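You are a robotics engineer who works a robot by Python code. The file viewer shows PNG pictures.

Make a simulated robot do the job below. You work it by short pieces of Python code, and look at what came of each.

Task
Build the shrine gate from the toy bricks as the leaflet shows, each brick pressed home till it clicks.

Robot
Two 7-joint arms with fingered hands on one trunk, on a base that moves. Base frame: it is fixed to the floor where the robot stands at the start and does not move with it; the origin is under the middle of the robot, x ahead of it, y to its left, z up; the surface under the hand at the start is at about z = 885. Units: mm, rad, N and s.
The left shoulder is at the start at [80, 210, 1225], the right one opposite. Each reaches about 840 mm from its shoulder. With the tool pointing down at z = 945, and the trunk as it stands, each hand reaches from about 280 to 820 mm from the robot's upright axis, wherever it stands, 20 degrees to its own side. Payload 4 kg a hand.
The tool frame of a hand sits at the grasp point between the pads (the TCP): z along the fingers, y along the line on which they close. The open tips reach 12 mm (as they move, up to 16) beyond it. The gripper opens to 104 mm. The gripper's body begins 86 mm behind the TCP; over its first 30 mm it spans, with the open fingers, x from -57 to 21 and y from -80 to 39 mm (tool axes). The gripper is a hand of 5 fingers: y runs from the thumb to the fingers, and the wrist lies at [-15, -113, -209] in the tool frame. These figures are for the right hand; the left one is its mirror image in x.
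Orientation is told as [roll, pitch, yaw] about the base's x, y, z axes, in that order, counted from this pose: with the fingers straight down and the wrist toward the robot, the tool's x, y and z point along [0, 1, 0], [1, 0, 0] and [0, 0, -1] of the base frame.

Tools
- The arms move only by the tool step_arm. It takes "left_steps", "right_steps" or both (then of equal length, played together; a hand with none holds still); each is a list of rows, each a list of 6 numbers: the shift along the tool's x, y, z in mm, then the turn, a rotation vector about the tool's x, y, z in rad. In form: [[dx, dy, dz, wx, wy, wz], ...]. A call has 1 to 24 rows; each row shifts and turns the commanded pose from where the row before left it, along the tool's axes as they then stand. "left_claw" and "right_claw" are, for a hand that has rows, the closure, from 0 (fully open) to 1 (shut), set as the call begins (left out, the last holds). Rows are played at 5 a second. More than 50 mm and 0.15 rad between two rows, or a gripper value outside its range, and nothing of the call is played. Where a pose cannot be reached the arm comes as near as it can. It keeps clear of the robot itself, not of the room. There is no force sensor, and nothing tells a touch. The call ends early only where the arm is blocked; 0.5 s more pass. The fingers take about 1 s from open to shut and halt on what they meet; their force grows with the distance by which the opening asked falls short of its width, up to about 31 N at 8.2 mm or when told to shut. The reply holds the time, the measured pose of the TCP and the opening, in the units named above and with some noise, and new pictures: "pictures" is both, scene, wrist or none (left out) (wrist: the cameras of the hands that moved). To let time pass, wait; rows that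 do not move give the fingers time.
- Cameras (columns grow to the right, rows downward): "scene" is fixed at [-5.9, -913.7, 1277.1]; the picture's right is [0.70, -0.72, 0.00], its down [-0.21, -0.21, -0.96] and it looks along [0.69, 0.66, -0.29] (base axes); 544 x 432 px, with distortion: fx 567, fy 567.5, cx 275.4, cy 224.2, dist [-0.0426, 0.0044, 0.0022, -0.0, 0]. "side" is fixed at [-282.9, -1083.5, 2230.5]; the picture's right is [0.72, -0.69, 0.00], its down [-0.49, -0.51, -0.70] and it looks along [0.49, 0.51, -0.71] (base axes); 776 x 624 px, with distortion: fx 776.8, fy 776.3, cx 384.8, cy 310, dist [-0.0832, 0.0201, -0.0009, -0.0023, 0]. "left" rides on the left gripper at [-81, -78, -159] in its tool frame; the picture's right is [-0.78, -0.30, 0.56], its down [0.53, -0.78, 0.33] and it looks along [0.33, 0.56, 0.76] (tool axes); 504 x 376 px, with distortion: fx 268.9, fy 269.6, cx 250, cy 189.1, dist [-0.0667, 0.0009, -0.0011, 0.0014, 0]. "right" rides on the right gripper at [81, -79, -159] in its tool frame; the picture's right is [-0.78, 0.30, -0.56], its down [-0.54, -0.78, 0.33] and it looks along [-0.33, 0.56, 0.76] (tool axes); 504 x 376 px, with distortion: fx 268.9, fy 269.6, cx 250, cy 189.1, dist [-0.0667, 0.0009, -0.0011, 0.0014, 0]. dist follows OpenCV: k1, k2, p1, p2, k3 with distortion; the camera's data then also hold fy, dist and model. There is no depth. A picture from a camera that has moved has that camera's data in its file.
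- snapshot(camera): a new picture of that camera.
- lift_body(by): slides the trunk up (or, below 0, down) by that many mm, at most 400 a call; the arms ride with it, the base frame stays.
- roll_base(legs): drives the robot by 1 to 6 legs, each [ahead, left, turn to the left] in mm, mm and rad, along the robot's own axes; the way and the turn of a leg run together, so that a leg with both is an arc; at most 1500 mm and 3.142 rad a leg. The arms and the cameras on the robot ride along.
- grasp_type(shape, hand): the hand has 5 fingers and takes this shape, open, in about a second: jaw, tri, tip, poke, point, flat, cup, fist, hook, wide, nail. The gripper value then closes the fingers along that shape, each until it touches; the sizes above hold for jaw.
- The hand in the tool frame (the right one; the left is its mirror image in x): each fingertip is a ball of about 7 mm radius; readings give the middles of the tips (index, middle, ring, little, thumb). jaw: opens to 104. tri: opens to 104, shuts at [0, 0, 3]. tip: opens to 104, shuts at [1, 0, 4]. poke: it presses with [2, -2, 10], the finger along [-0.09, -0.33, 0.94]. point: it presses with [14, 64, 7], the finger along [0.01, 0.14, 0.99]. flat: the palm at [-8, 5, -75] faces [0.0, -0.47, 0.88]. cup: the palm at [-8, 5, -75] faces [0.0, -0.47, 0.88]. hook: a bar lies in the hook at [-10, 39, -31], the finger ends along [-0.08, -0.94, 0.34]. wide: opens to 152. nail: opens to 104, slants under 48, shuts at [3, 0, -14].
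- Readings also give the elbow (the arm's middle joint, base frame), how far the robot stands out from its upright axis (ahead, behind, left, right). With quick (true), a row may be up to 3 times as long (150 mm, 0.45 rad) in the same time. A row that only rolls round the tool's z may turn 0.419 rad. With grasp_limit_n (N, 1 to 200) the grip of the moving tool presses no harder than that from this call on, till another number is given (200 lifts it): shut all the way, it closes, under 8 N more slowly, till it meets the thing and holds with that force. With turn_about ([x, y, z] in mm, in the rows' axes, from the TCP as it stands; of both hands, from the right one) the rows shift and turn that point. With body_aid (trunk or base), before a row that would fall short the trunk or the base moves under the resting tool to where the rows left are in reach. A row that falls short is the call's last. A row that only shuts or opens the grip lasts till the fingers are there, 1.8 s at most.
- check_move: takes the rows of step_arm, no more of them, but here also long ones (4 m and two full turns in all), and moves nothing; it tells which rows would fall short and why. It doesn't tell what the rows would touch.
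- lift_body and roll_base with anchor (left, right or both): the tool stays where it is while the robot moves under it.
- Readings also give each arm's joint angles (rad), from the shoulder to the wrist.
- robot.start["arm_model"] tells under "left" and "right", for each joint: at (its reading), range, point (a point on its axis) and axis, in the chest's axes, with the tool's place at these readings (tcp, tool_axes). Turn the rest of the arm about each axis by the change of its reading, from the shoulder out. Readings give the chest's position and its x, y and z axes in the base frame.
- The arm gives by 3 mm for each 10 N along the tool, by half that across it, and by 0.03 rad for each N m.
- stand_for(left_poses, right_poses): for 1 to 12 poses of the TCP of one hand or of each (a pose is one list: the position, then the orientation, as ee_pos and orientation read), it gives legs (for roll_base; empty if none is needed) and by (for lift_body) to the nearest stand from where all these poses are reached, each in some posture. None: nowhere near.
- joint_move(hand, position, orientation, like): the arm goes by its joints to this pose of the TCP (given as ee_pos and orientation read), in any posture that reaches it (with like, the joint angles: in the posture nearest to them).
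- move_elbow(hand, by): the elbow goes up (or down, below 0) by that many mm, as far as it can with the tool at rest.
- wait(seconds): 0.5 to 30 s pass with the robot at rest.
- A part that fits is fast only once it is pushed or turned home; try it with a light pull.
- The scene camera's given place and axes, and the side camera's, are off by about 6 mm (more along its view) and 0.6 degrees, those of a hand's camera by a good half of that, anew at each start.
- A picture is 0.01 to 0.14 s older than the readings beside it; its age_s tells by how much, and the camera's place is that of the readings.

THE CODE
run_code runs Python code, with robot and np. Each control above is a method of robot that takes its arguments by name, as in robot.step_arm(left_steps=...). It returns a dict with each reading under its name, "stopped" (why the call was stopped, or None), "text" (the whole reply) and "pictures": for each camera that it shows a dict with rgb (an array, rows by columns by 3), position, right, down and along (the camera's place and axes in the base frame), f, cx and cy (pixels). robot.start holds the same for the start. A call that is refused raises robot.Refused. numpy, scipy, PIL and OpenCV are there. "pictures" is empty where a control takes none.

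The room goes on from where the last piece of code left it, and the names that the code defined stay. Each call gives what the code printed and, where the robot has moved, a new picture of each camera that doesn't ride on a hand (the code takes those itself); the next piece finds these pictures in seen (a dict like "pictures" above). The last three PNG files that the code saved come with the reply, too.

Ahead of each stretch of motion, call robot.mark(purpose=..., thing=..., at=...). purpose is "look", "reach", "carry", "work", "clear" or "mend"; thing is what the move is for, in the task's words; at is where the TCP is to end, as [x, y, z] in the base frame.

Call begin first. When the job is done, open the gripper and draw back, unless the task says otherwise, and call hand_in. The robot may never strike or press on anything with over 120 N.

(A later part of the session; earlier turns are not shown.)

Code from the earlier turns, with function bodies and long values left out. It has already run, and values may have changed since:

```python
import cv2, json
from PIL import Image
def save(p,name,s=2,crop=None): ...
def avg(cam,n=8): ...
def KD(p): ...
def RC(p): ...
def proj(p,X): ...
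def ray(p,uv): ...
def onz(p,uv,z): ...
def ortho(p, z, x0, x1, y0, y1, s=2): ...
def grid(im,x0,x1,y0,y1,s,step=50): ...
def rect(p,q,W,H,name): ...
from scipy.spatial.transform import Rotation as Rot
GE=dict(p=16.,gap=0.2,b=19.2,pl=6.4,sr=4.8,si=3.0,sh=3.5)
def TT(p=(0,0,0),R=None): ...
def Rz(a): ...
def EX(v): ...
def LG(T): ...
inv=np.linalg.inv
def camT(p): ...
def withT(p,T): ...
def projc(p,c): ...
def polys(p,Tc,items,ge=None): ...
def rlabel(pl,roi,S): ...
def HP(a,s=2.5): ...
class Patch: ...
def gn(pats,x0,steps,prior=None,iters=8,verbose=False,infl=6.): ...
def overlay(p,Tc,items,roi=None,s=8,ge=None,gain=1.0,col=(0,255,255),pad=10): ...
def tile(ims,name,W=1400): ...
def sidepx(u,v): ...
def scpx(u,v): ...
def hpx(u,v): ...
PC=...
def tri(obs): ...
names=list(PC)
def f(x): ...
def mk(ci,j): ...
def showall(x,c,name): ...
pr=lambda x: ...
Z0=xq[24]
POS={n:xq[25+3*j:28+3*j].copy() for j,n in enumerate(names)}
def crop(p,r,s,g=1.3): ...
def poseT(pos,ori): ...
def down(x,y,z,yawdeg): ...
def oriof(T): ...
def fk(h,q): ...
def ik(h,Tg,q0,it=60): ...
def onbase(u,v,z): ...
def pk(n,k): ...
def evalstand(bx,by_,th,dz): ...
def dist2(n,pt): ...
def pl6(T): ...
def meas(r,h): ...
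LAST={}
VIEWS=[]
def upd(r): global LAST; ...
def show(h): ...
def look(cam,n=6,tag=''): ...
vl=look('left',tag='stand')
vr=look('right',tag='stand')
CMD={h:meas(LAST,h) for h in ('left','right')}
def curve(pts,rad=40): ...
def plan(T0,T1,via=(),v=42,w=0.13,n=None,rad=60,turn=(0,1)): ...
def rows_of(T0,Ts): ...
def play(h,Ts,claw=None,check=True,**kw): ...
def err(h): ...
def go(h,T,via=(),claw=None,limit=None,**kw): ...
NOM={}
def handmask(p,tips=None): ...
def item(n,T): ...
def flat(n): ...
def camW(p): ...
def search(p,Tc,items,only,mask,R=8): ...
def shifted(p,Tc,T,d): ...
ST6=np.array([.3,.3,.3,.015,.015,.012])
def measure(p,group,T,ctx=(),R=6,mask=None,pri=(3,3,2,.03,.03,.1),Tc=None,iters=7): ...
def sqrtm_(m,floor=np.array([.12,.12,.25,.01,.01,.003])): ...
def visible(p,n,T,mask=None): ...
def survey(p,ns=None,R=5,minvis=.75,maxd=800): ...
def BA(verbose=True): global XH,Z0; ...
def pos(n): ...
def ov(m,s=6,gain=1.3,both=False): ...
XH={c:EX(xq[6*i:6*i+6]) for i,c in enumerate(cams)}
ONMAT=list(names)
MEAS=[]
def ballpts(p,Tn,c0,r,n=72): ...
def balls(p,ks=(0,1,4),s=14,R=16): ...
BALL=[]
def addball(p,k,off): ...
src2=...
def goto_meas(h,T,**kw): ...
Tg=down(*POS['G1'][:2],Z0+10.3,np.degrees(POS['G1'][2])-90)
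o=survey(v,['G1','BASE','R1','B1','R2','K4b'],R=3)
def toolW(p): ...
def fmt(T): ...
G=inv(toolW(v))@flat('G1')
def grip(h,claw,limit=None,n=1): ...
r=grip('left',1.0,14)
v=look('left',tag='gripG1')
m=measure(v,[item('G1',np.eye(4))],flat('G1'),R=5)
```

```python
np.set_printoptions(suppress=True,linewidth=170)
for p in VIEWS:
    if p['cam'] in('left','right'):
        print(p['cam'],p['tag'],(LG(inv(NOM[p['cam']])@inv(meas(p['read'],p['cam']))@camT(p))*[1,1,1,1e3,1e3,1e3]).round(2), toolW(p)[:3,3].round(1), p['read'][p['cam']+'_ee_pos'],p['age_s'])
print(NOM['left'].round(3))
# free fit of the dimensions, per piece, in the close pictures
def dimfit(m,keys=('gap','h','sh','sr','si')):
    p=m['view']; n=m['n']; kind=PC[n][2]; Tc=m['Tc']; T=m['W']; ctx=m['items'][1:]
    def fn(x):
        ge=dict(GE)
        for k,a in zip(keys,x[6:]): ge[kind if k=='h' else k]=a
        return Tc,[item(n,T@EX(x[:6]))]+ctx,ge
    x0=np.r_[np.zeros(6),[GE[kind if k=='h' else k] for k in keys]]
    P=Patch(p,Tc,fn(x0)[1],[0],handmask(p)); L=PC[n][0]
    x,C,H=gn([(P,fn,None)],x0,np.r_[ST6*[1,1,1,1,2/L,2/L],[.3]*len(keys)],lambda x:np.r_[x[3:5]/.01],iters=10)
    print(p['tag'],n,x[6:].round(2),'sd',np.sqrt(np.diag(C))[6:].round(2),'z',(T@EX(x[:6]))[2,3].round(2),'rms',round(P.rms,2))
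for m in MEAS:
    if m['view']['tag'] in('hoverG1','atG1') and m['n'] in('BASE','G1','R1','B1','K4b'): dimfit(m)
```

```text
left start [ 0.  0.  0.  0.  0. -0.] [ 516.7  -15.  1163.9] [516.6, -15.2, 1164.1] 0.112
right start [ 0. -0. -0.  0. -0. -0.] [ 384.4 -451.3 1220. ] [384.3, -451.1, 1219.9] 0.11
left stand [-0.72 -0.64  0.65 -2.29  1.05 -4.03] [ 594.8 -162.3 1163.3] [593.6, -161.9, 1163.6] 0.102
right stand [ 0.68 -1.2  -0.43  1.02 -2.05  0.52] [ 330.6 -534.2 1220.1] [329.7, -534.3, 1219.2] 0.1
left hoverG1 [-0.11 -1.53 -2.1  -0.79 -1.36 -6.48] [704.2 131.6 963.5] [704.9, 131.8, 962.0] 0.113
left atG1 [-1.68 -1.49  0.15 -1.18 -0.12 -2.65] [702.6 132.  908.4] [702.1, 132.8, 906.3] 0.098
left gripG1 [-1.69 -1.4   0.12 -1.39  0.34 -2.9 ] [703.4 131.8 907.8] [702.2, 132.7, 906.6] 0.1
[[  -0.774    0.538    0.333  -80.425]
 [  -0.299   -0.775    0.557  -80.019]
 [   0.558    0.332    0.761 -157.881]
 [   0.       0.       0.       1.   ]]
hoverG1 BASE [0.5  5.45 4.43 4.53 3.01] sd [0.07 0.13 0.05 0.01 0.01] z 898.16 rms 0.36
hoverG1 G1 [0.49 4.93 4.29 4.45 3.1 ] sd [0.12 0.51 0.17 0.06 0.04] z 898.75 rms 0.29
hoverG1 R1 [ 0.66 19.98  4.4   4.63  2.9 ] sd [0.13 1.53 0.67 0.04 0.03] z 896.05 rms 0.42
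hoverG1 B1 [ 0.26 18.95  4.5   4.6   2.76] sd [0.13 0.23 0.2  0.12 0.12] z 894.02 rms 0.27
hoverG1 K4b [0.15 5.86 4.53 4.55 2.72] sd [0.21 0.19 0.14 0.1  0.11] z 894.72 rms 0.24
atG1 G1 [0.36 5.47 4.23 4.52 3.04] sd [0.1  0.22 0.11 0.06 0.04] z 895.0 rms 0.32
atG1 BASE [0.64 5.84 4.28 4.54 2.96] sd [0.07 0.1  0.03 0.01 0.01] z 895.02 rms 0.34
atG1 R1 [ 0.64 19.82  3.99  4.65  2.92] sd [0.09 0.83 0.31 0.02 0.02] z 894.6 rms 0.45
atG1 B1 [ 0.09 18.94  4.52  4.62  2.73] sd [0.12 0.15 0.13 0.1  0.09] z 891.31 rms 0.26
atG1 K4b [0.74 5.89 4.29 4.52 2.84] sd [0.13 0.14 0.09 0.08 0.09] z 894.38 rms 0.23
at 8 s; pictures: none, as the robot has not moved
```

```python
GE.update(gap=0.45,pl=6.0,b=19.2,sh=4.4,sr=4.55,si=2.95)
MEAS=[]
for p in VIEWS:
    if p['tag']=='gripG1': continue
    ns=None if p['cam'] in('left','right') else [n for n in names if p['cam'] in PC[n][4]]
    o=survey(p,ns,R=0,maxd=3000 if ns else 700)
src2=src2.replace("sv=np.array([.45,.45,.45,.0012,.0012,.0012])","sv=SV").replace("NOM={}\nfor h in ('left','right'):\n    NOM[h]=inv(meas(S0,h))@camT(A[h])\n","")
exec(src2)
SV=np.array([1.5,1.5,1.5,.004,.004,.004]); BA()
for p in VIEWS:
    if p['cam']=='left' and 'dv' in p:
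        Tc=camW(p); N=NOM['left']@XH['left']; Tt=Tc@inv(N)
        q=p['read']['left_joint angles']; Ch=TT(p['read']['chest position'],np.array(p['read']['chest axes']).T); F=Ch@fk('left',q)[0]
        d=lambda T:np.r_[T[:3,3]-Tt[:3,3],1e3*Rot.from_matrix(T[:3,:3]@Tt[:3,:3].T).as_rotvec()].round(1)
        print(p['tag'],'camdata',d(camT(p)@inv(NOM['left'])),'reading',d(meas(p['read'],'left')),'fk',d(F))
print([(m['view']['tag'],m['n'],round(m['e'],1)) for m in MEAS if m['e']>4])
```

```text
Z0 894.98 +- 0.88 median e 1.6 n 90
left [ 3.16 -0.65 -2.98] [-2.  -1.3  7.2] sd [0.46 0.52 0.8 ] [2.1 2.1 2.1]
right [ 3.37 -5.3   0.95] [ 2.1 -0.2 -1. ] sd [0.6  0.68 0.83] [2.7 2.6 2.5]
start camdata [ 0.3 -1.3  0.4  3.8  0.9 -0.5] reading [ 0.3 -1.3  0.4  3.8  0.9 -0.5] fk [-1.8  0.1  1.2  0.9 -1.3 -3.4]
stand camdata [-0.5  1.1 -0.6 -3.3 -0.5  1.3] reading [-1.2  0.9 -0.4 -1.4 -2.2 -2.7] fk [-2.4  2.5  1.  -3.7 -3.8 -3.2]
hoverG1 camdata [-0.7 -0.9  0.8 -3.   0.6  0.7] reading [ 0.5 -0.4 -1.3  0.1 -0.3 -5.1] fk [-1.8  1.8 -0.8 -1.5 -3.2 -5. ]
atG1 camdata [ 0.6 -0.8 -0.8 -0.5  2.7 -1.2] reading [-0.7  0.3 -2.   0.1  1.8 -3.9] fk [-1.8  0.3  0.1 -3.1  0.4 -4.6]
[('hoverG1', 'R2', np.float64(4.4)), ('hoverG1', 'B1', np.float64(7.9)), ('start', 'R1', np.float64(4.9)), ('start', 'R6', np.float64(4.9)), ('start', 'R7', np.float64(5.6)), ('start', 'L1', np.float64(5.0)), ('start', 'L2', np.float64(6.1)), ('atG1', 'B1', np.float64(6.3))]
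at 8 s; pictures: none, as the robot has not moved
```

```python
SV=np.array([.8,.8,.8,.0025,.0025,.0025])
vg=VIEWS[-1]; o=survey(vg,['BASE','R1','B1','R2','K4b'],R=3); BA(); print(vg['dv'].round(4))
m=measure(vg,[item('G1',np.eye(4))],flat('G1'),R=4,pri=(3,3,.02,.001,.001,.1)); print('on mat',fmt(m['W']),m['rms'],'tool',fmt(inv(toolW(vg))@m['W']))
m2=measure(vg,[item('G1',np.eye(4))],m['W'],R=0); print('free',fmt(m2['W']),m2['rms'],'tool',fmt(inv(toolW(vg))@m2['W']),m2['sd'].round(3))
print(fmt(toolW(vg)))
Image.fromarray(np.hstack([ov(m,10),ov(m2,10)])).save('a.png')
```

```text
Z0 894.67 +- 0.65 median e 1.7 n 95
left [ 3.48 -0.52 -2.96] [-1.6 -2.6  8.5] sd [0.35 0.39 0.69] [1.4 1.4 1.5]
right [ 3.26 -5.33  1.1 ] [1.6 0.9 0.2] sd [0.49 0.57 0.72] [2.2 2.  1.9]
[ 0.1856  0.1519 -0.7056 -0.0003 -0.0016 -0.0003]
on mat [705.64 132.12 894.67  -0.01  -0.03  27.6 ] 0.3621545496741918 tool [   2.15    1.29   13.66 -179.93   -0.18    0.97]
free [706.68 131.89 893.55  -0.41  -1.52  27.55] 0.34384739345660076 tool [  2.95   1.98  14.79 179.67   1.31   1.02] [0.22  0.203 0.363 0.006 0.005 0.004]
[703.08 132.22 908.32 179.92  -0.21  28.57]
Traceback (most recent call last):
  File "code20", line 6, in <module>
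    Image.fromarray(np.hstack([ov(m,10),ov(m2,10)])).save('a.png')
                    ~~~~~~~~~^^^^^^^^^^^^^^^^^^^^^^
ValueError: all the input array dimensions except for the concatenation axis must match exactly, but along dimension 0, the array at index 0 has size 780 and the array at index 1 has size 760
at 8 s; pictures: none, as the robot has not moved
```

```python
ONMAT.remove('G1')
PL,BR=GE['pl'],GE['b']
BUILT=[('BASE',np.eye(4))]   # pieces in the base plate's frame
HELD={}  # hand -> (name, pose in camera)
HELD['left']=['G1',m['M'].copy()]
def intool(h): return NOM[h]@XH[h]@HELD[h][1]
def slot_for(h,S,yaw_hint):
    """the slot S (world) turned by a multiple of 90/180 deg so that the hand's yaw is near yaw_hint"""
    n=HELD[h][0]; best=None
    for k in range(0,4,1 if PC[n][0]==2 else 2):
        Sk=S@TT(R=Rz(k*np.pi/2)); y=np.degrees(oriof(Sk@inv(intool(h)))[2]); d=abs((y-yaw_hint+180)%360-180)
        if best is None or d<best[0]: best=(d,k)
    return TT(R=Rz(best[1]*np.pi/2))
BASE=flat('BASE')
SL=TT([0,32,PL]); SL=SL@slot_for('left',BASE@SL,-95)
Tt=BASE@TT([0,0,13])@SL@inv(intool('left')); print(fmt(Tt))
robot.mark(purpose='carry',thing='grey 2x2 plate (step 2)',at=(Tt[:3,3]-[0,0,9]).round(1).tolist())
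r=go('left',Tt,via=[CMD['left'][:3,3]+[0,0,45],Tt[:3,3]+[0,0,28]],v=26,rad=30,turn=(.12,.9))
print(r['left_fingertips'])
v=look('left',tag='overG1'); save(v,'a.png',2.5)
```

```text
[613.07  53.55 927.32 179.93  -0.18  -3.98]
left [612.3, 54.6, 928.2] [ -0.06  -0.23 -93.91] w 0.2 t 10.6
  meas-cmd [-0.77  1.05  0.88 -0.14  0.25  0.07]
[[-8.6, 3.3, 4.0], [8.2, 4.1, 2.5], [24.6, -5.8, -63.0], [36.0, -7.3, -68.9], [-0.2, -2.3, 1.8]]
at 11 s; pictures: scene, side, a.png
```

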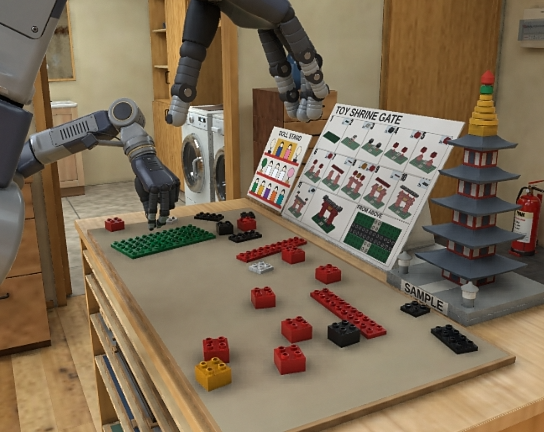

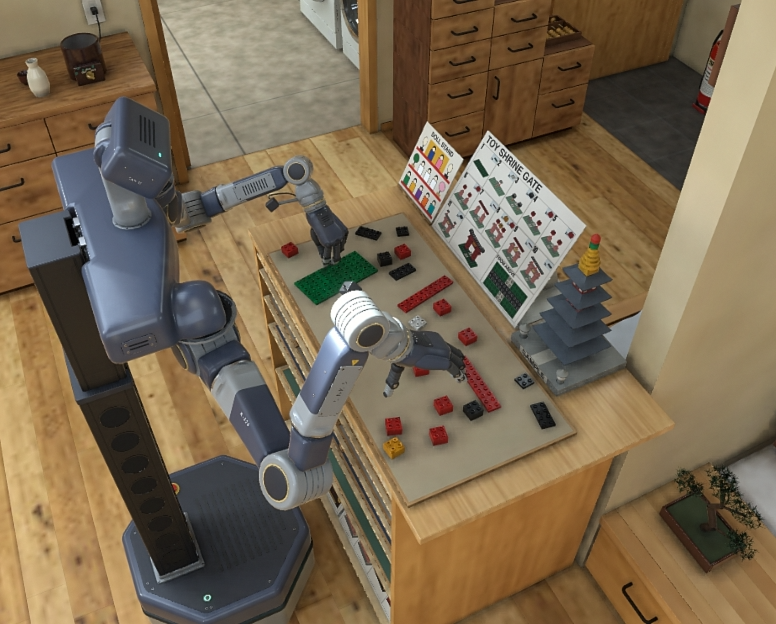

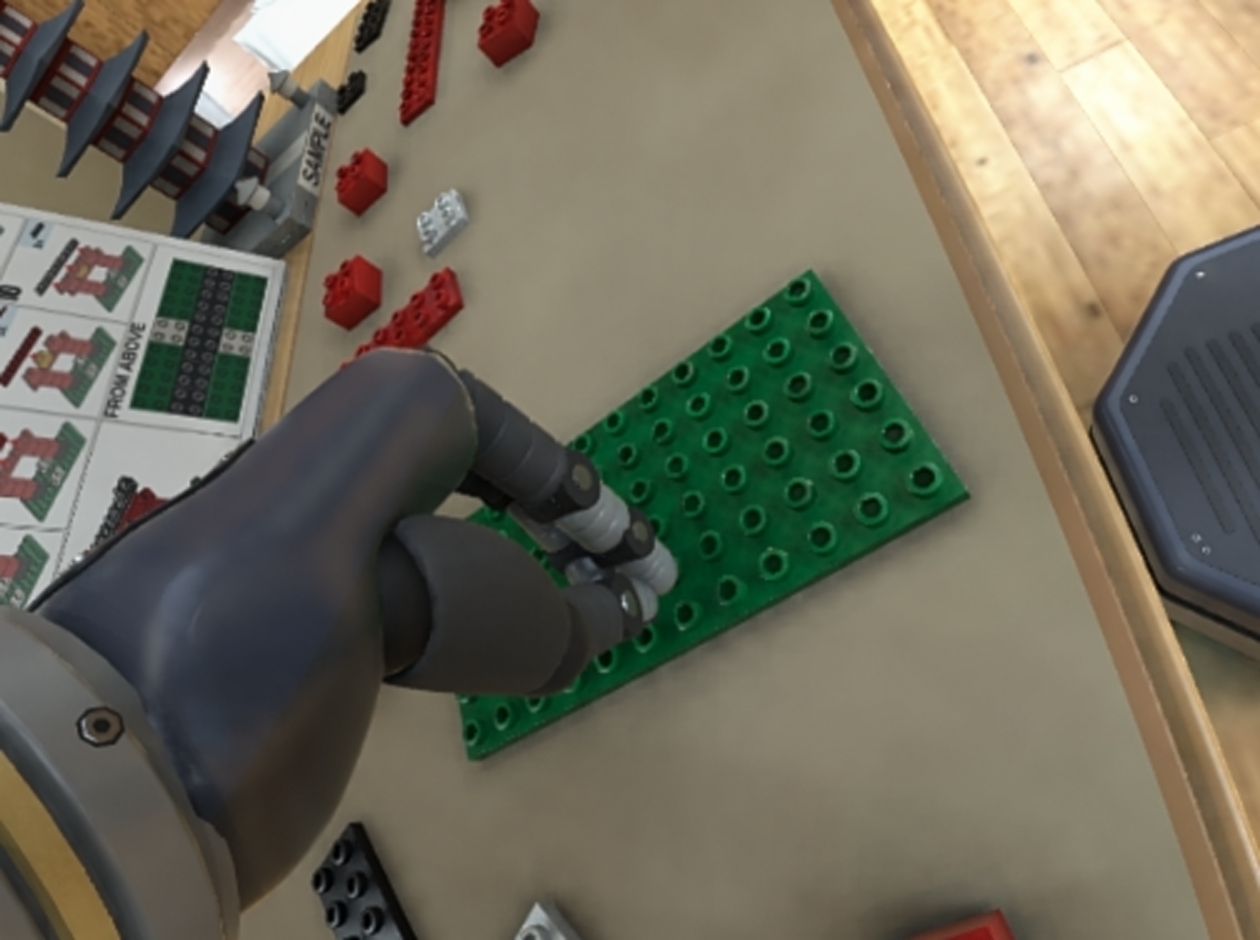

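```python
HELD.pop('left')
o=survey(v,R=5); BA(); print([(m['n'],round(m['e'],1)) for m in o], v['dv'].round(4))
for p in VIEWS:
    if p['cam']=='left': print(p['tag'],toolW(p)[:3,3].round(1),p['read']['left_ee_pos'])
sd_=look('side'); sc_=look('scene')
for p in (sd_,sc_):
    m=measure(p,[item('G1',np.eye(4))],flat('G1'),R=4,pri=(5,5,.02,.001,.001,.2)); print(fmt(m['W']),m['rms'])
    if p is sd_: i1=ov(m,10,both=True)
    else: i2=ov(m,10,both=True)
tile([i1,i2],'a.png'); pos('G1'); pos('BASE')
print(robot.check_move(left_steps=[[0,0,0,0,0,0]])['text'])
```

```text
Z0 894.70 +- 0.62 median e 1.7 n 103
left [ 3.52 -0.63 -3.52] [-1.9 -2.7  8.2] sd [0.33 0.37 0.66] [1.3 1.3 1.5]
right [ 3.38 -5.16  1.11] [ 2.1  0.4 -0.2] sd [0.49 0.57 0.71] [2.1 2.  1.8]
[('BASE', np.float64(0.9)), ('G2', np.float64(2.5)), ('R3', np.float64(2.3)), ('R4', np.float64(3.1)), ('R5', np.float64(4.4)), ('L2', np.float64(2.2)), ('K4c', np.float64(3.9)), ('K2b', np.float64(2.0))] [-1.3779  1.194  -1.4339 -0.0018 -0.0006  0.0005]
start [ 516.3  -14.8 1163.5] [516.6, -15.2, 1164.1]
stand [ 594.5 -163.  1163.2] [593.6, -161.9, 1163.6]
hoverG1 [704.3 131.6 962.9] [704.9, 131.8, 962.0]
atG1 [702.7 132.  907.7] [702.1, 132.8, 906.3]
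gripG1 [702.7 132.  907.9] [702.2, 132.7, 906.6]
overG1 [612.2  54.4 928.3] [612.3, 54.6, 928.2]
[699.92 113.64 894.7   -0.    -0.    28.47] 0.8094263262352025
[702.63 131.91 894.7   -0.    -0.    31.16] 0.761742158730145
G1 [705.46 131.52] 28.02
BASE [611.73  20.06] -4.93
every row is in reach
left fingertips at the last pose, as now bent (base frame): [[604.0, 52.0, 924.0], [621.0, 50.0, 925.0], [638.0, 59.0, 991.0], [649.0, 59.0, 997.0], [613.0, 56.0, 926.0]]
at 11 s; pictures: scene, side, a.png
```

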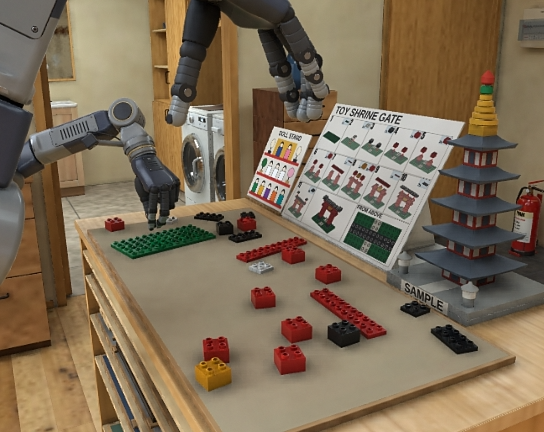

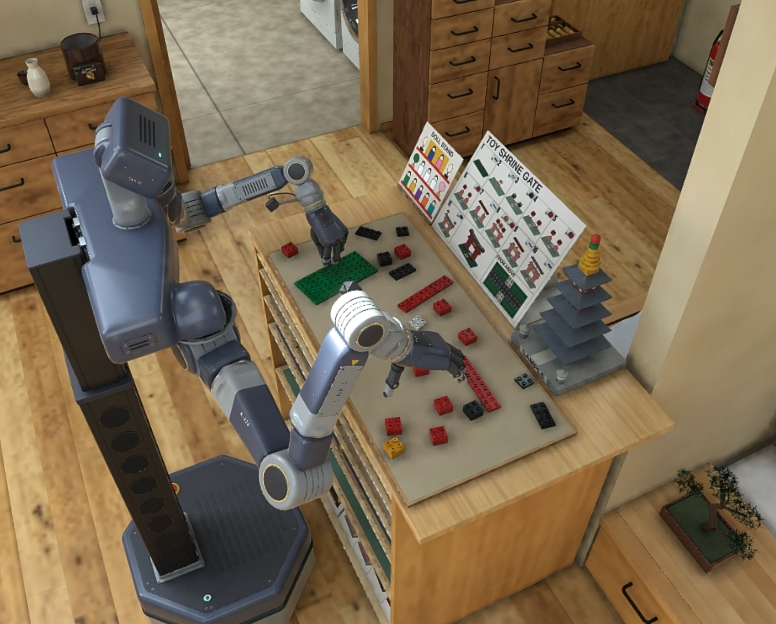

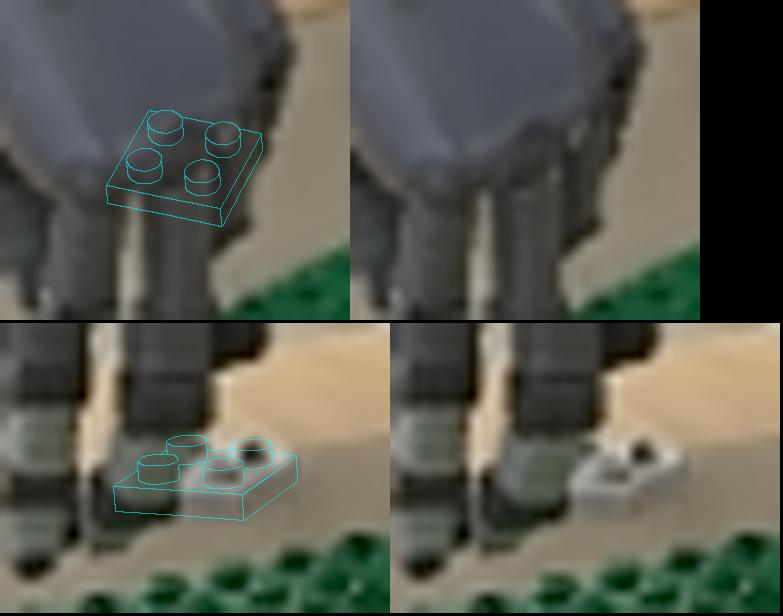

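```python
va=[p for p in VIEWS if p['tag']=='atG1'][0]
tile(balls(va)+balls(vg)+balls(v),'a.png')
tile([crop(va,(205,165,305,295),7),crop(vg,(205,165,305,295),7)],'b.png',1500)
Image.fromarray(crop(sc_,(125,170,195,240),14)).save('c.png')
```

```text
at 11 s; pictures: a.png, b.png, c.png
```

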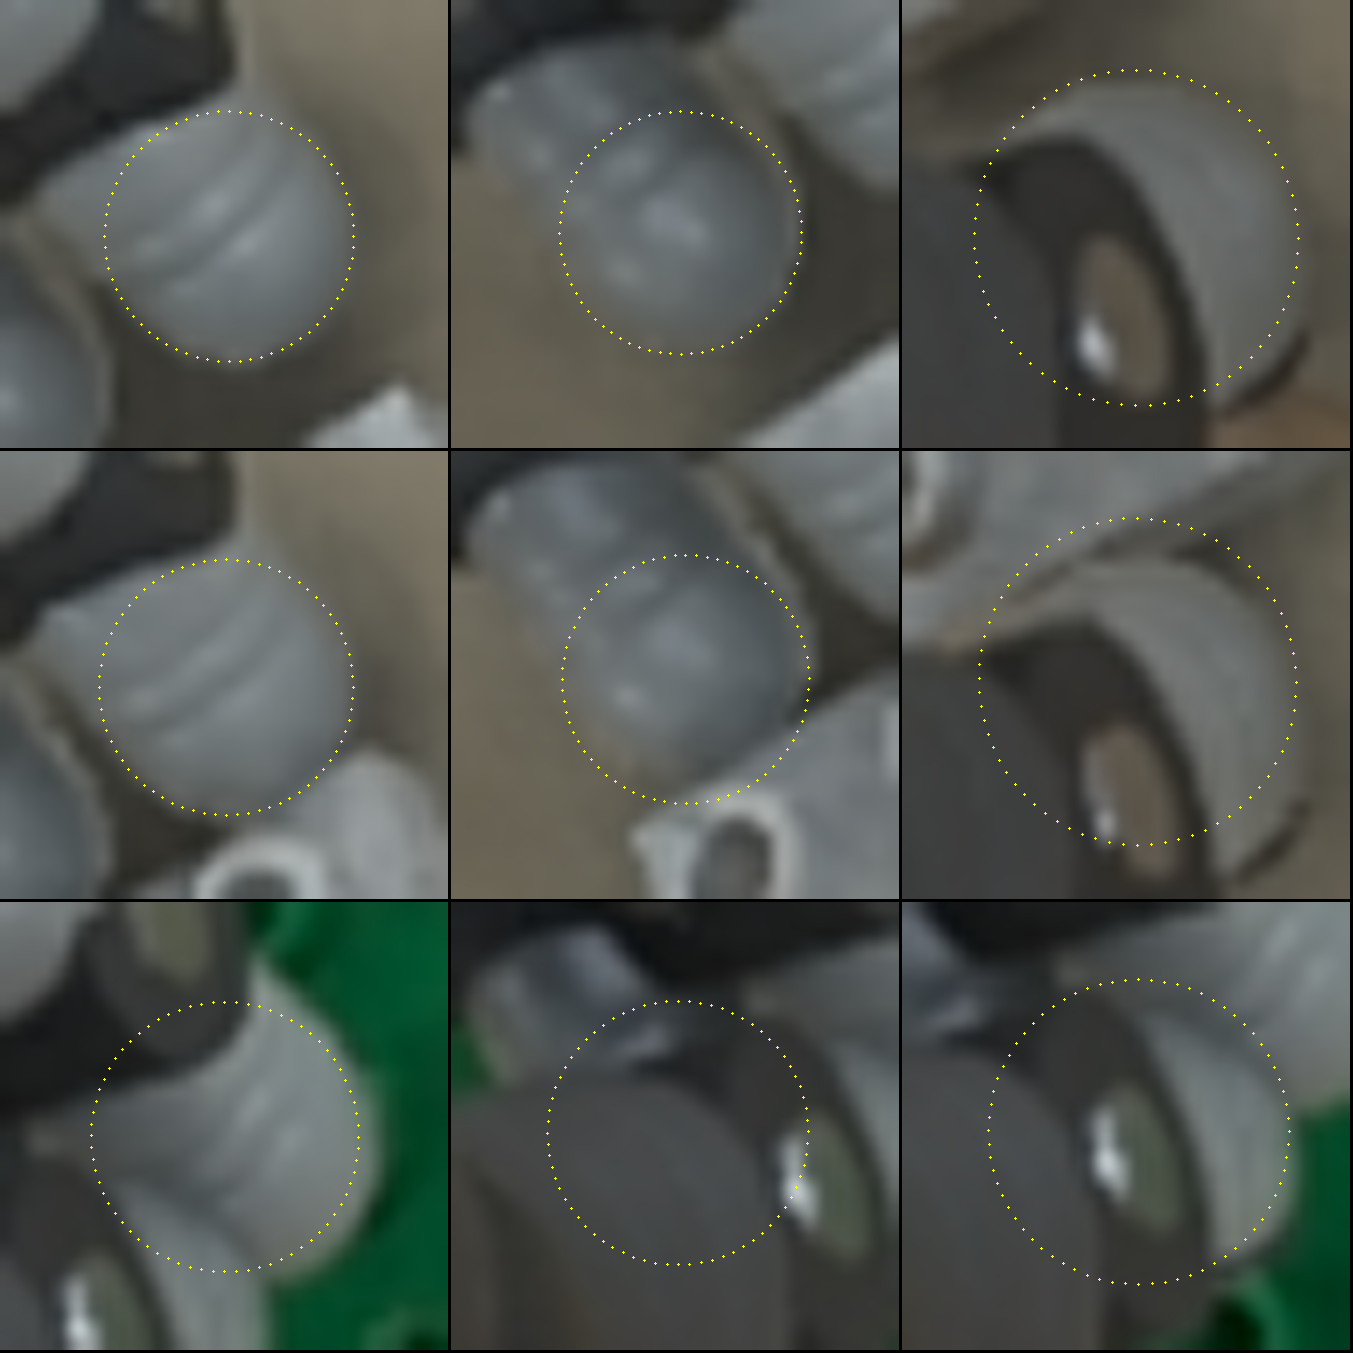

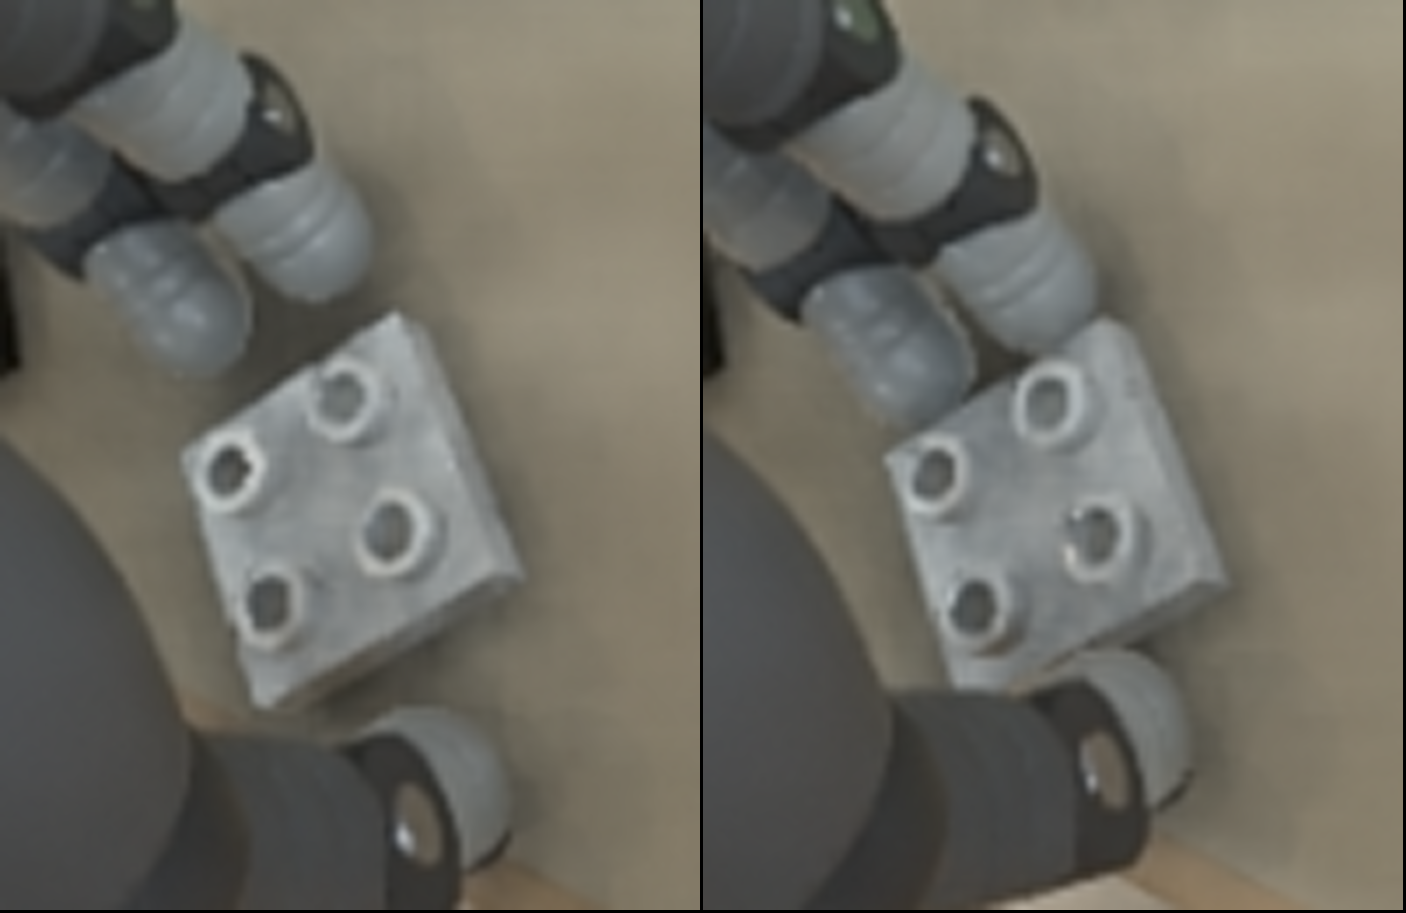

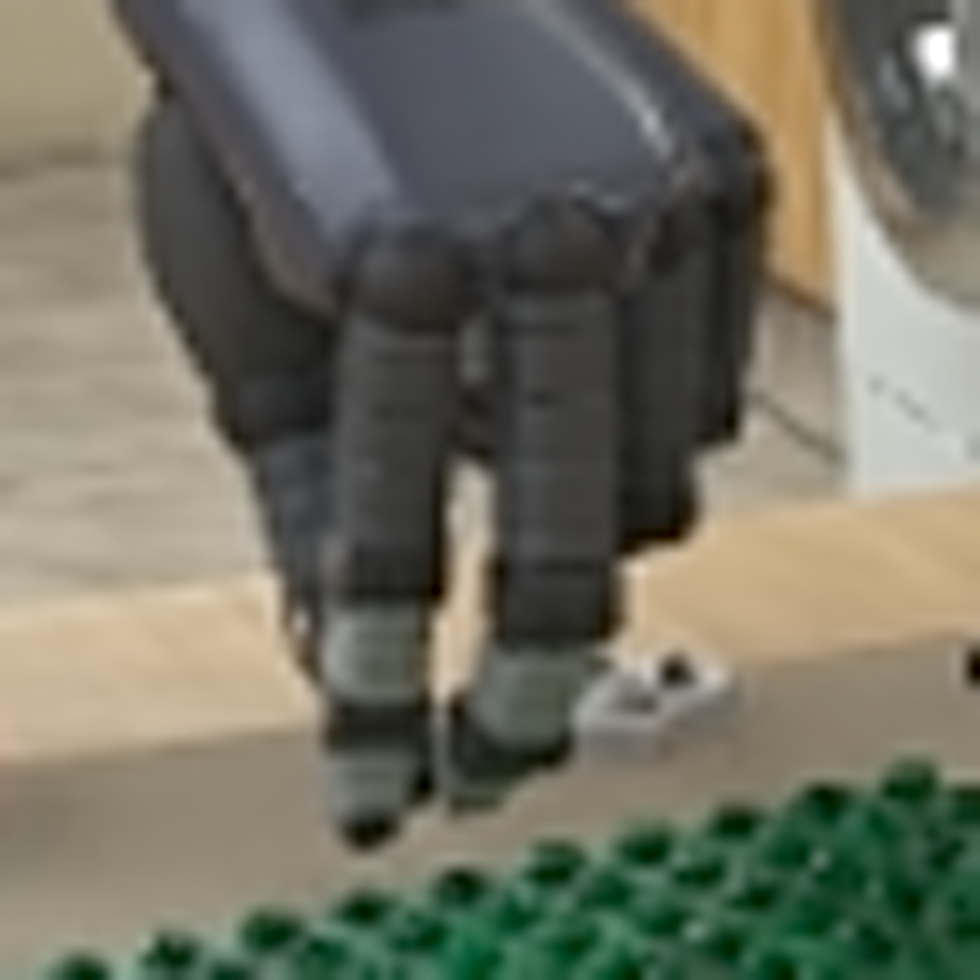

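```python
robot.mark(purpose='mend',thing='grey 2x2 plate (step 2)',at=[706,132,908])
Tg=down(705.8,131.5,913,-62.2)
r=go('left',Tg,via=[CMD['left'][:3,3]+[0,0,18],Tg[:3,3]+[0,0,32]],claw=0.55,v=26,rad=30,turn=(.05,.8))
def campose(p,ns=('BASE',),R=4):
    """camera pose from the base plate with what is built on it"""
    m=measure(p,[item(n,L) for n,L in BUILT],BASE,ctx=[],R=R,pri=(5,5,5,.03,.03,.03)); return m,BASE@inv(m['M'])
def truetool(p):
    m,Tc=campose(p); h=p['cam']; Tt=Tc@inv(NOM[h]@XH[h]); return Tt,Tc,m
BASE=flat('BASE')
v=look('left',tag='re1'); Tt,Tc,mb=truetool(v); print('true',fmt(Tt),'cmd',fmt(CMD['left']),'camdata',fmt(camT(v)@inv(NOM['left'])))
m=measure(v,[item('G1',np.eye(4))],flat('G1'),R=6,pri=(3,3,.02,.001,.001,.1),Tc=Tc); print('G1',fmt(m['W']),m['rms'],'tool',fmt(inv(Tt)@m['W']))
for p in (va,vg): print(fmt(truetool(p)[0]))
Image.fromarray(ov(m,10,both=True)).save('a.png')
```

```text
left [706.5, 131.7, 914.3] [  0.06   0.   -61.99] w 47.7 t 12.6
  meas-cmd [ 0.7   0.2   1.3   0.03 -0.05  0.21]
true [ 706.46  132.54  913.41 -179.87    0.07   28.2 ] cmd [705.8 131.5 913.  180.    0.   27.8] camdata [ 706.26  131.19  912.81 -179.98   -0.08   28.18]
G1 [703.53 134.15 894.7   -0.01  -0.02  28.42] 0.3704168052853491 tool [ -1.8   -2.76  18.72 179.86   0.09  -0.22]
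[ 702.91  131.74  907.14 -179.94   -0.05   28.51]
[ 703.02  131.67  907.33 -179.9    -0.01   28.5 ]
at 13 s; pictures: scene, side, a.png
```

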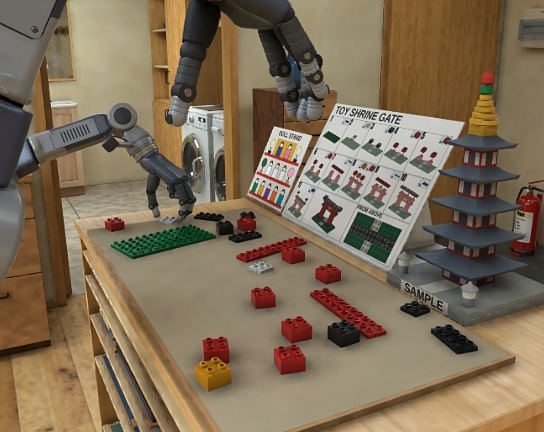

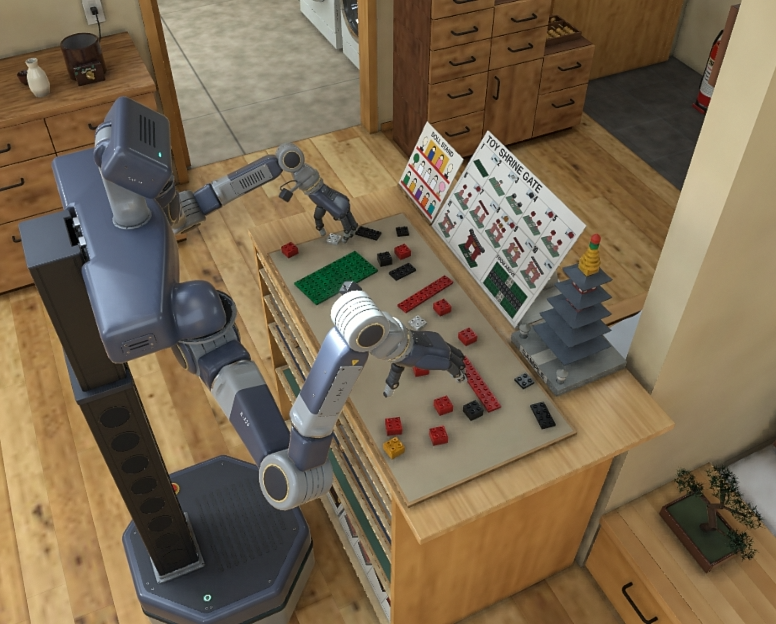

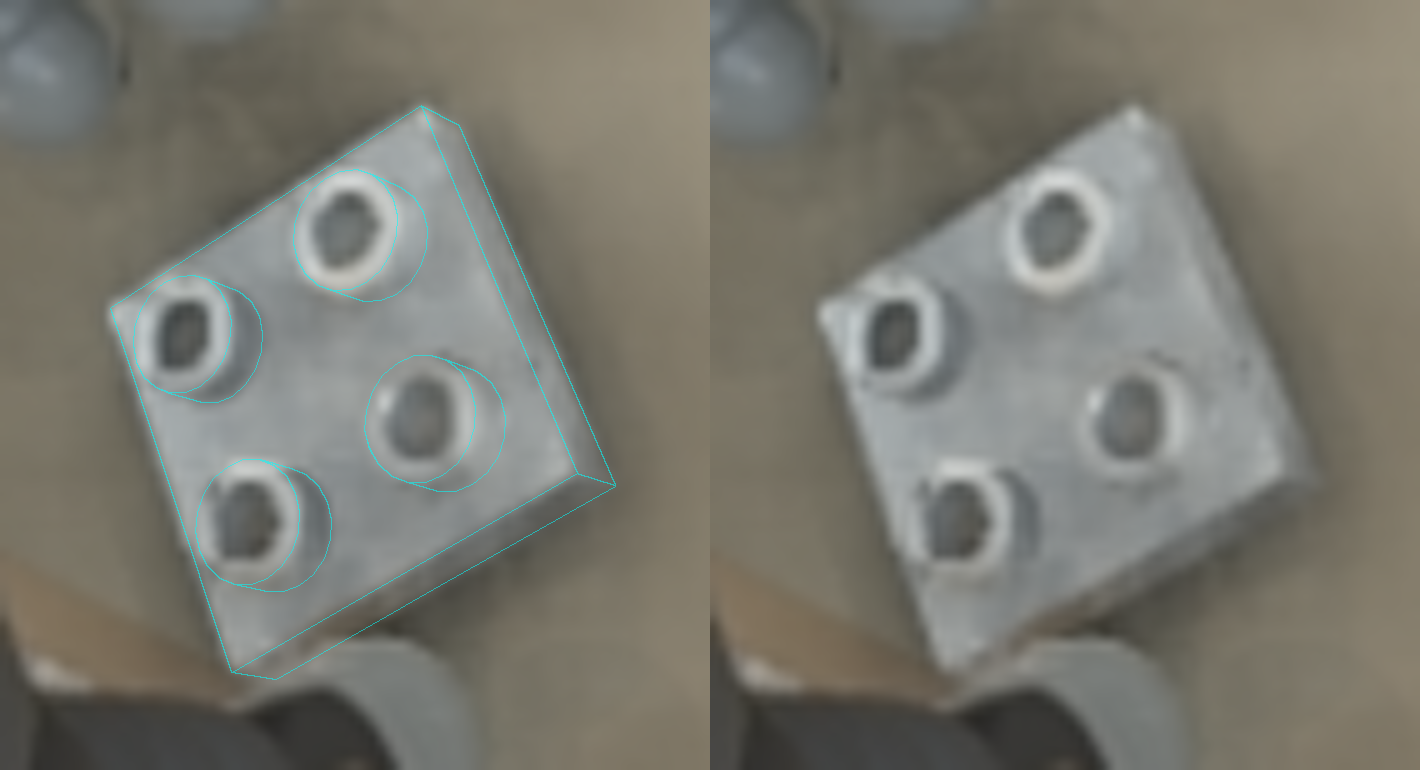

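```python
def nudge(h,Tnow,Twant,**kw):
    """move the command by what separates the seen pose from the wanted one"""
    C=CMD[h]; return go(h,TT(C[:3,3]+Twant[:3,3]-Tnow[:3,3],Twant[:3,:3]@Tnow[:3,:3].T@C[:3,:3]),**kw)
G=m['W']
Tw=down(G[0,3],G[1,3],907.4,fmt(G)[5]-90)
r=nudge('left',Tt,Tw,n=2)
r=grip('left',1.0,8,n=3)
v=look('left',tag='re2'); Tt,Tc,mb=truetool(v); print('true',fmt(Tt),'cmd',fmt(CMD['left']),'camdata',fmt(camT(v)@inv(NOM['left'])))
m=measure(v,[item('G1',np.eye(4))],G,R=4,pri=(3,3,.02,.001,.001,.1),Tc=Tc); print('G1',fmt(m['W']),m['rms'],'tool',fmt(inv(Tt)@m['W']))
tile([ov(m,10,both=True)]+balls(v),'a.png',1450)
```

```text
left [702.5, 134.8, 907.0] [  0.17  -0.11 -61.99] w 47.7 t 13.2
  meas-cmd [-0.37  1.69  0.01  0.06 -0.08 -0.02]
left [703.2, 134.0, 909.2] [  0.17  -0.11 -61.99] w 10.0 t 15.1
  tips [[-9.0, 6.6, 4.9], [8.6, 12.3, 4.3]] [0.3, -18.7, 2.9] err [ 0.33  0.89  2.21  0.06 -0.08 -0.02]
true [ 702.87  132.42  909.52 -179.98   -0.     28.08] cmd [702.87 133.11 906.99 179.87  -0.07  28.02] camdata [702.94 131.72 910.36 179.9   -0.15  28.14]
G1 [701.22 139.05 894.7   -0.01  -0.02  27.87] 0.5065361483727714 tool [  1.67  -6.62  14.83 179.97   0.02   0.21]
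at 15 s; pictures: scene, side, a.png
```

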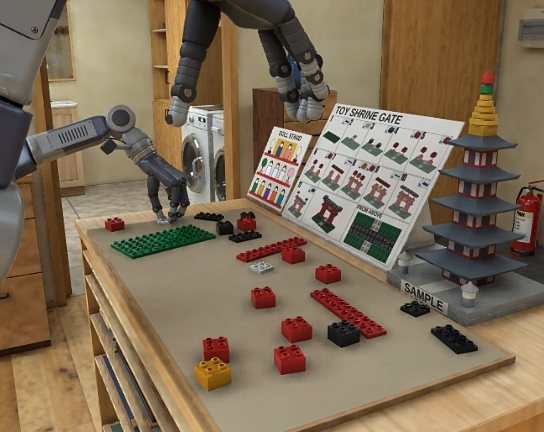

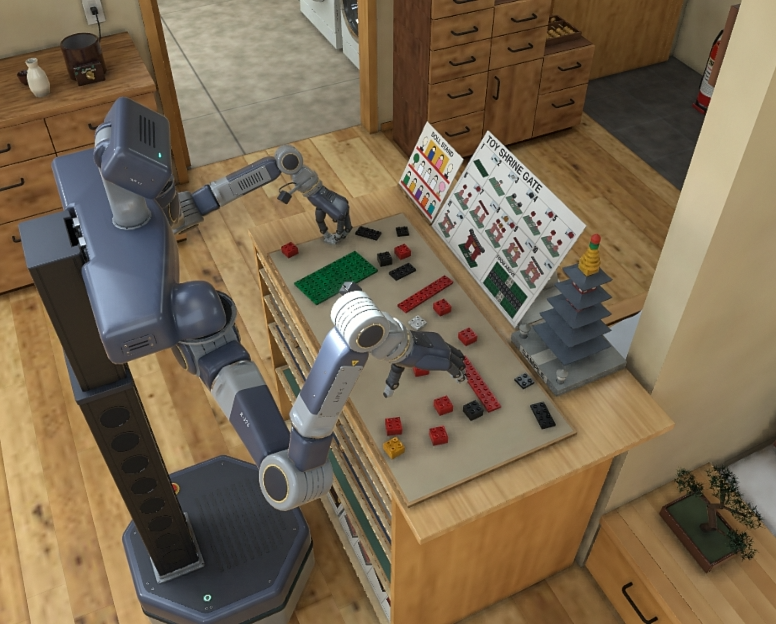

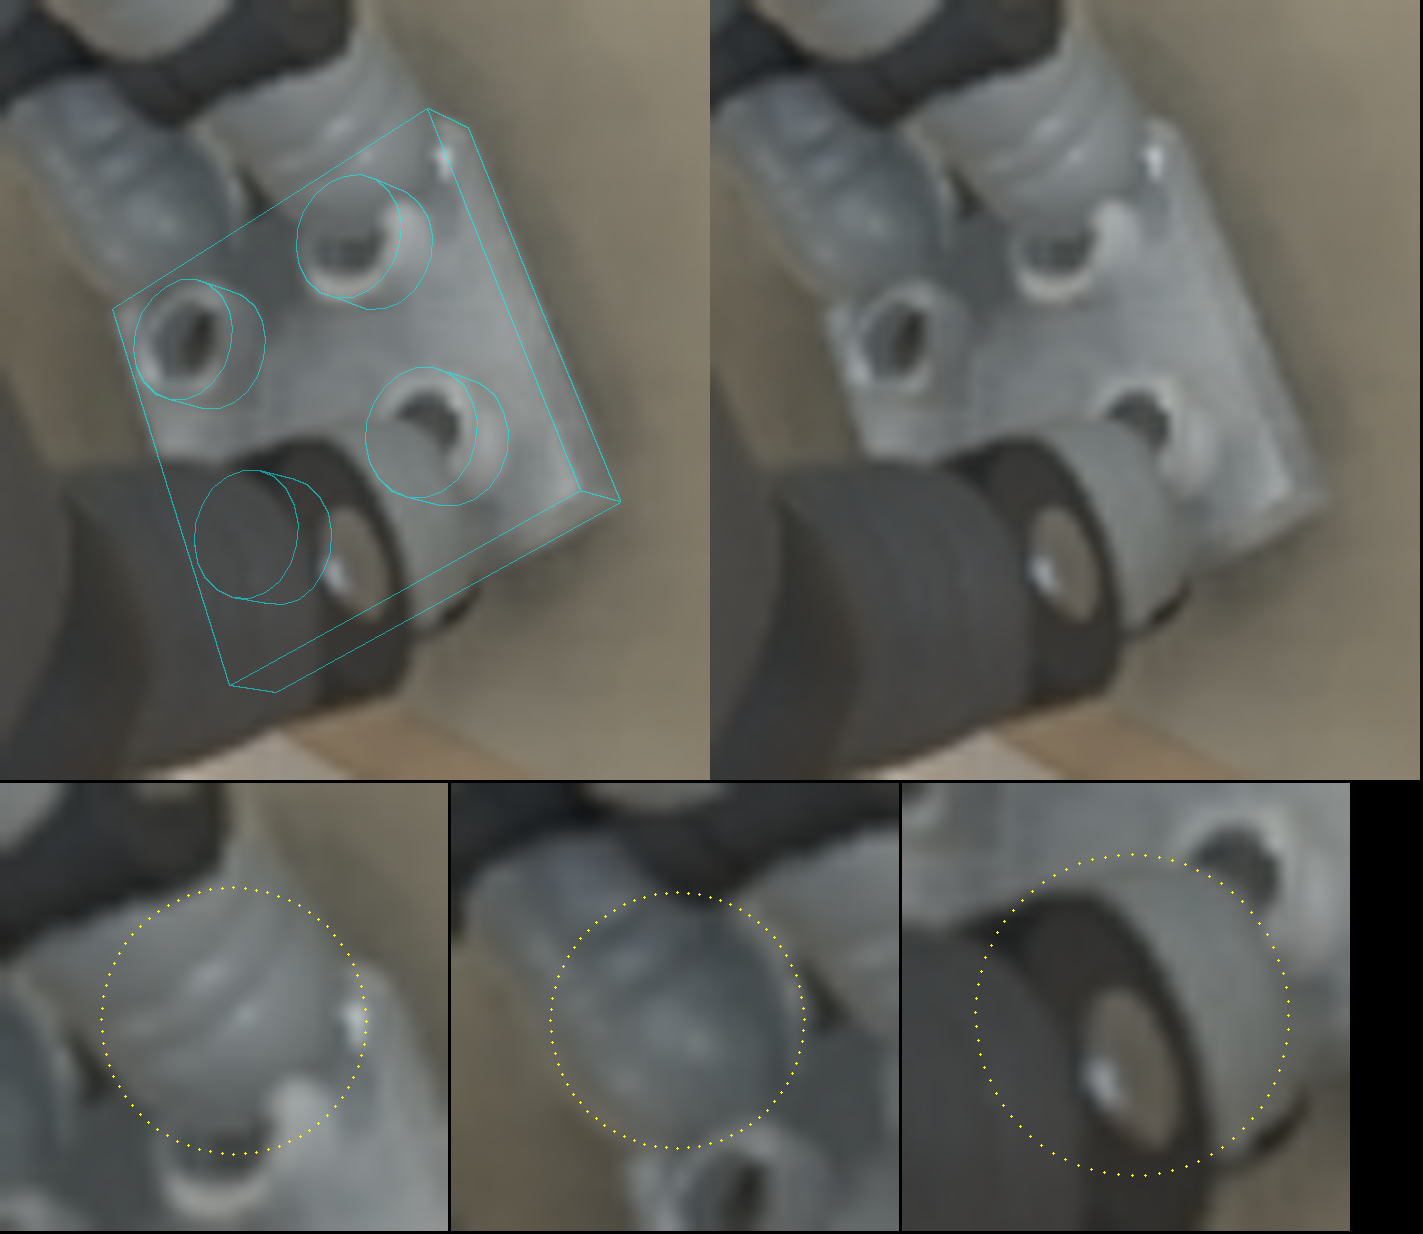

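```python
G=m['W']; Tt0=Tt.copy()
Tw=down(G[0,3],G[1,3],915,fmt(G)[5]-90)
C=CMD['left']; Tn=TT([Tw[0,3],Tw[1,3]+0.5,914],C[:3,:3])
r=play('left',[TT(C[:3,3]+[0,0,7],C[:3,:3]),TT([*(C[:2,3]+Tn[:2,3])/2,915],C[:3,:3]),Tn],claw=0.575,grasp_limit_n=200); show('left')
v=look('left',tag='re3'); Tt,Tc,mb=truetool(v); print('true',fmt(Tt),'cmd',fmt(CMD['left']))
m=measure(v,[item('G1',np.eye(4))],G,R=5,pri=(3,3,.02,.001,.001,.1),Tc=Tc); print('G1',fmt(m['W']),m['rms'],'tool',fmt(inv(Tt)@m['W']),LAST['left_fingertips'])
Image.fromarray(crop(v,(190,150,350,320),6)).save('a.png')
```

```text
left [701.6, 141.1, 913.8] [  0.17   0.   -61.99] w 43.4 t 16.4
true [ 700.9   140.5   914.91 -179.83    0.06   28.08] cmd [701.22 139.55 914.   179.87  -0.07  28.02]
G1 [698.75 139.12 894.7   -0.01  -0.02  29.58] 0.9838556452050955 tool [ -2.52   0.26  20.22 179.82   0.09  -1.49] [[-9.1, 29.1, 3.8], [8.8, 28.2, 4.2], [25.3, -7.0, -56.6], [36.8, -7.9, -61.9], [0.2, -29.2, 3.0]]
at 16 s; pictures: scene, side, a.png
```

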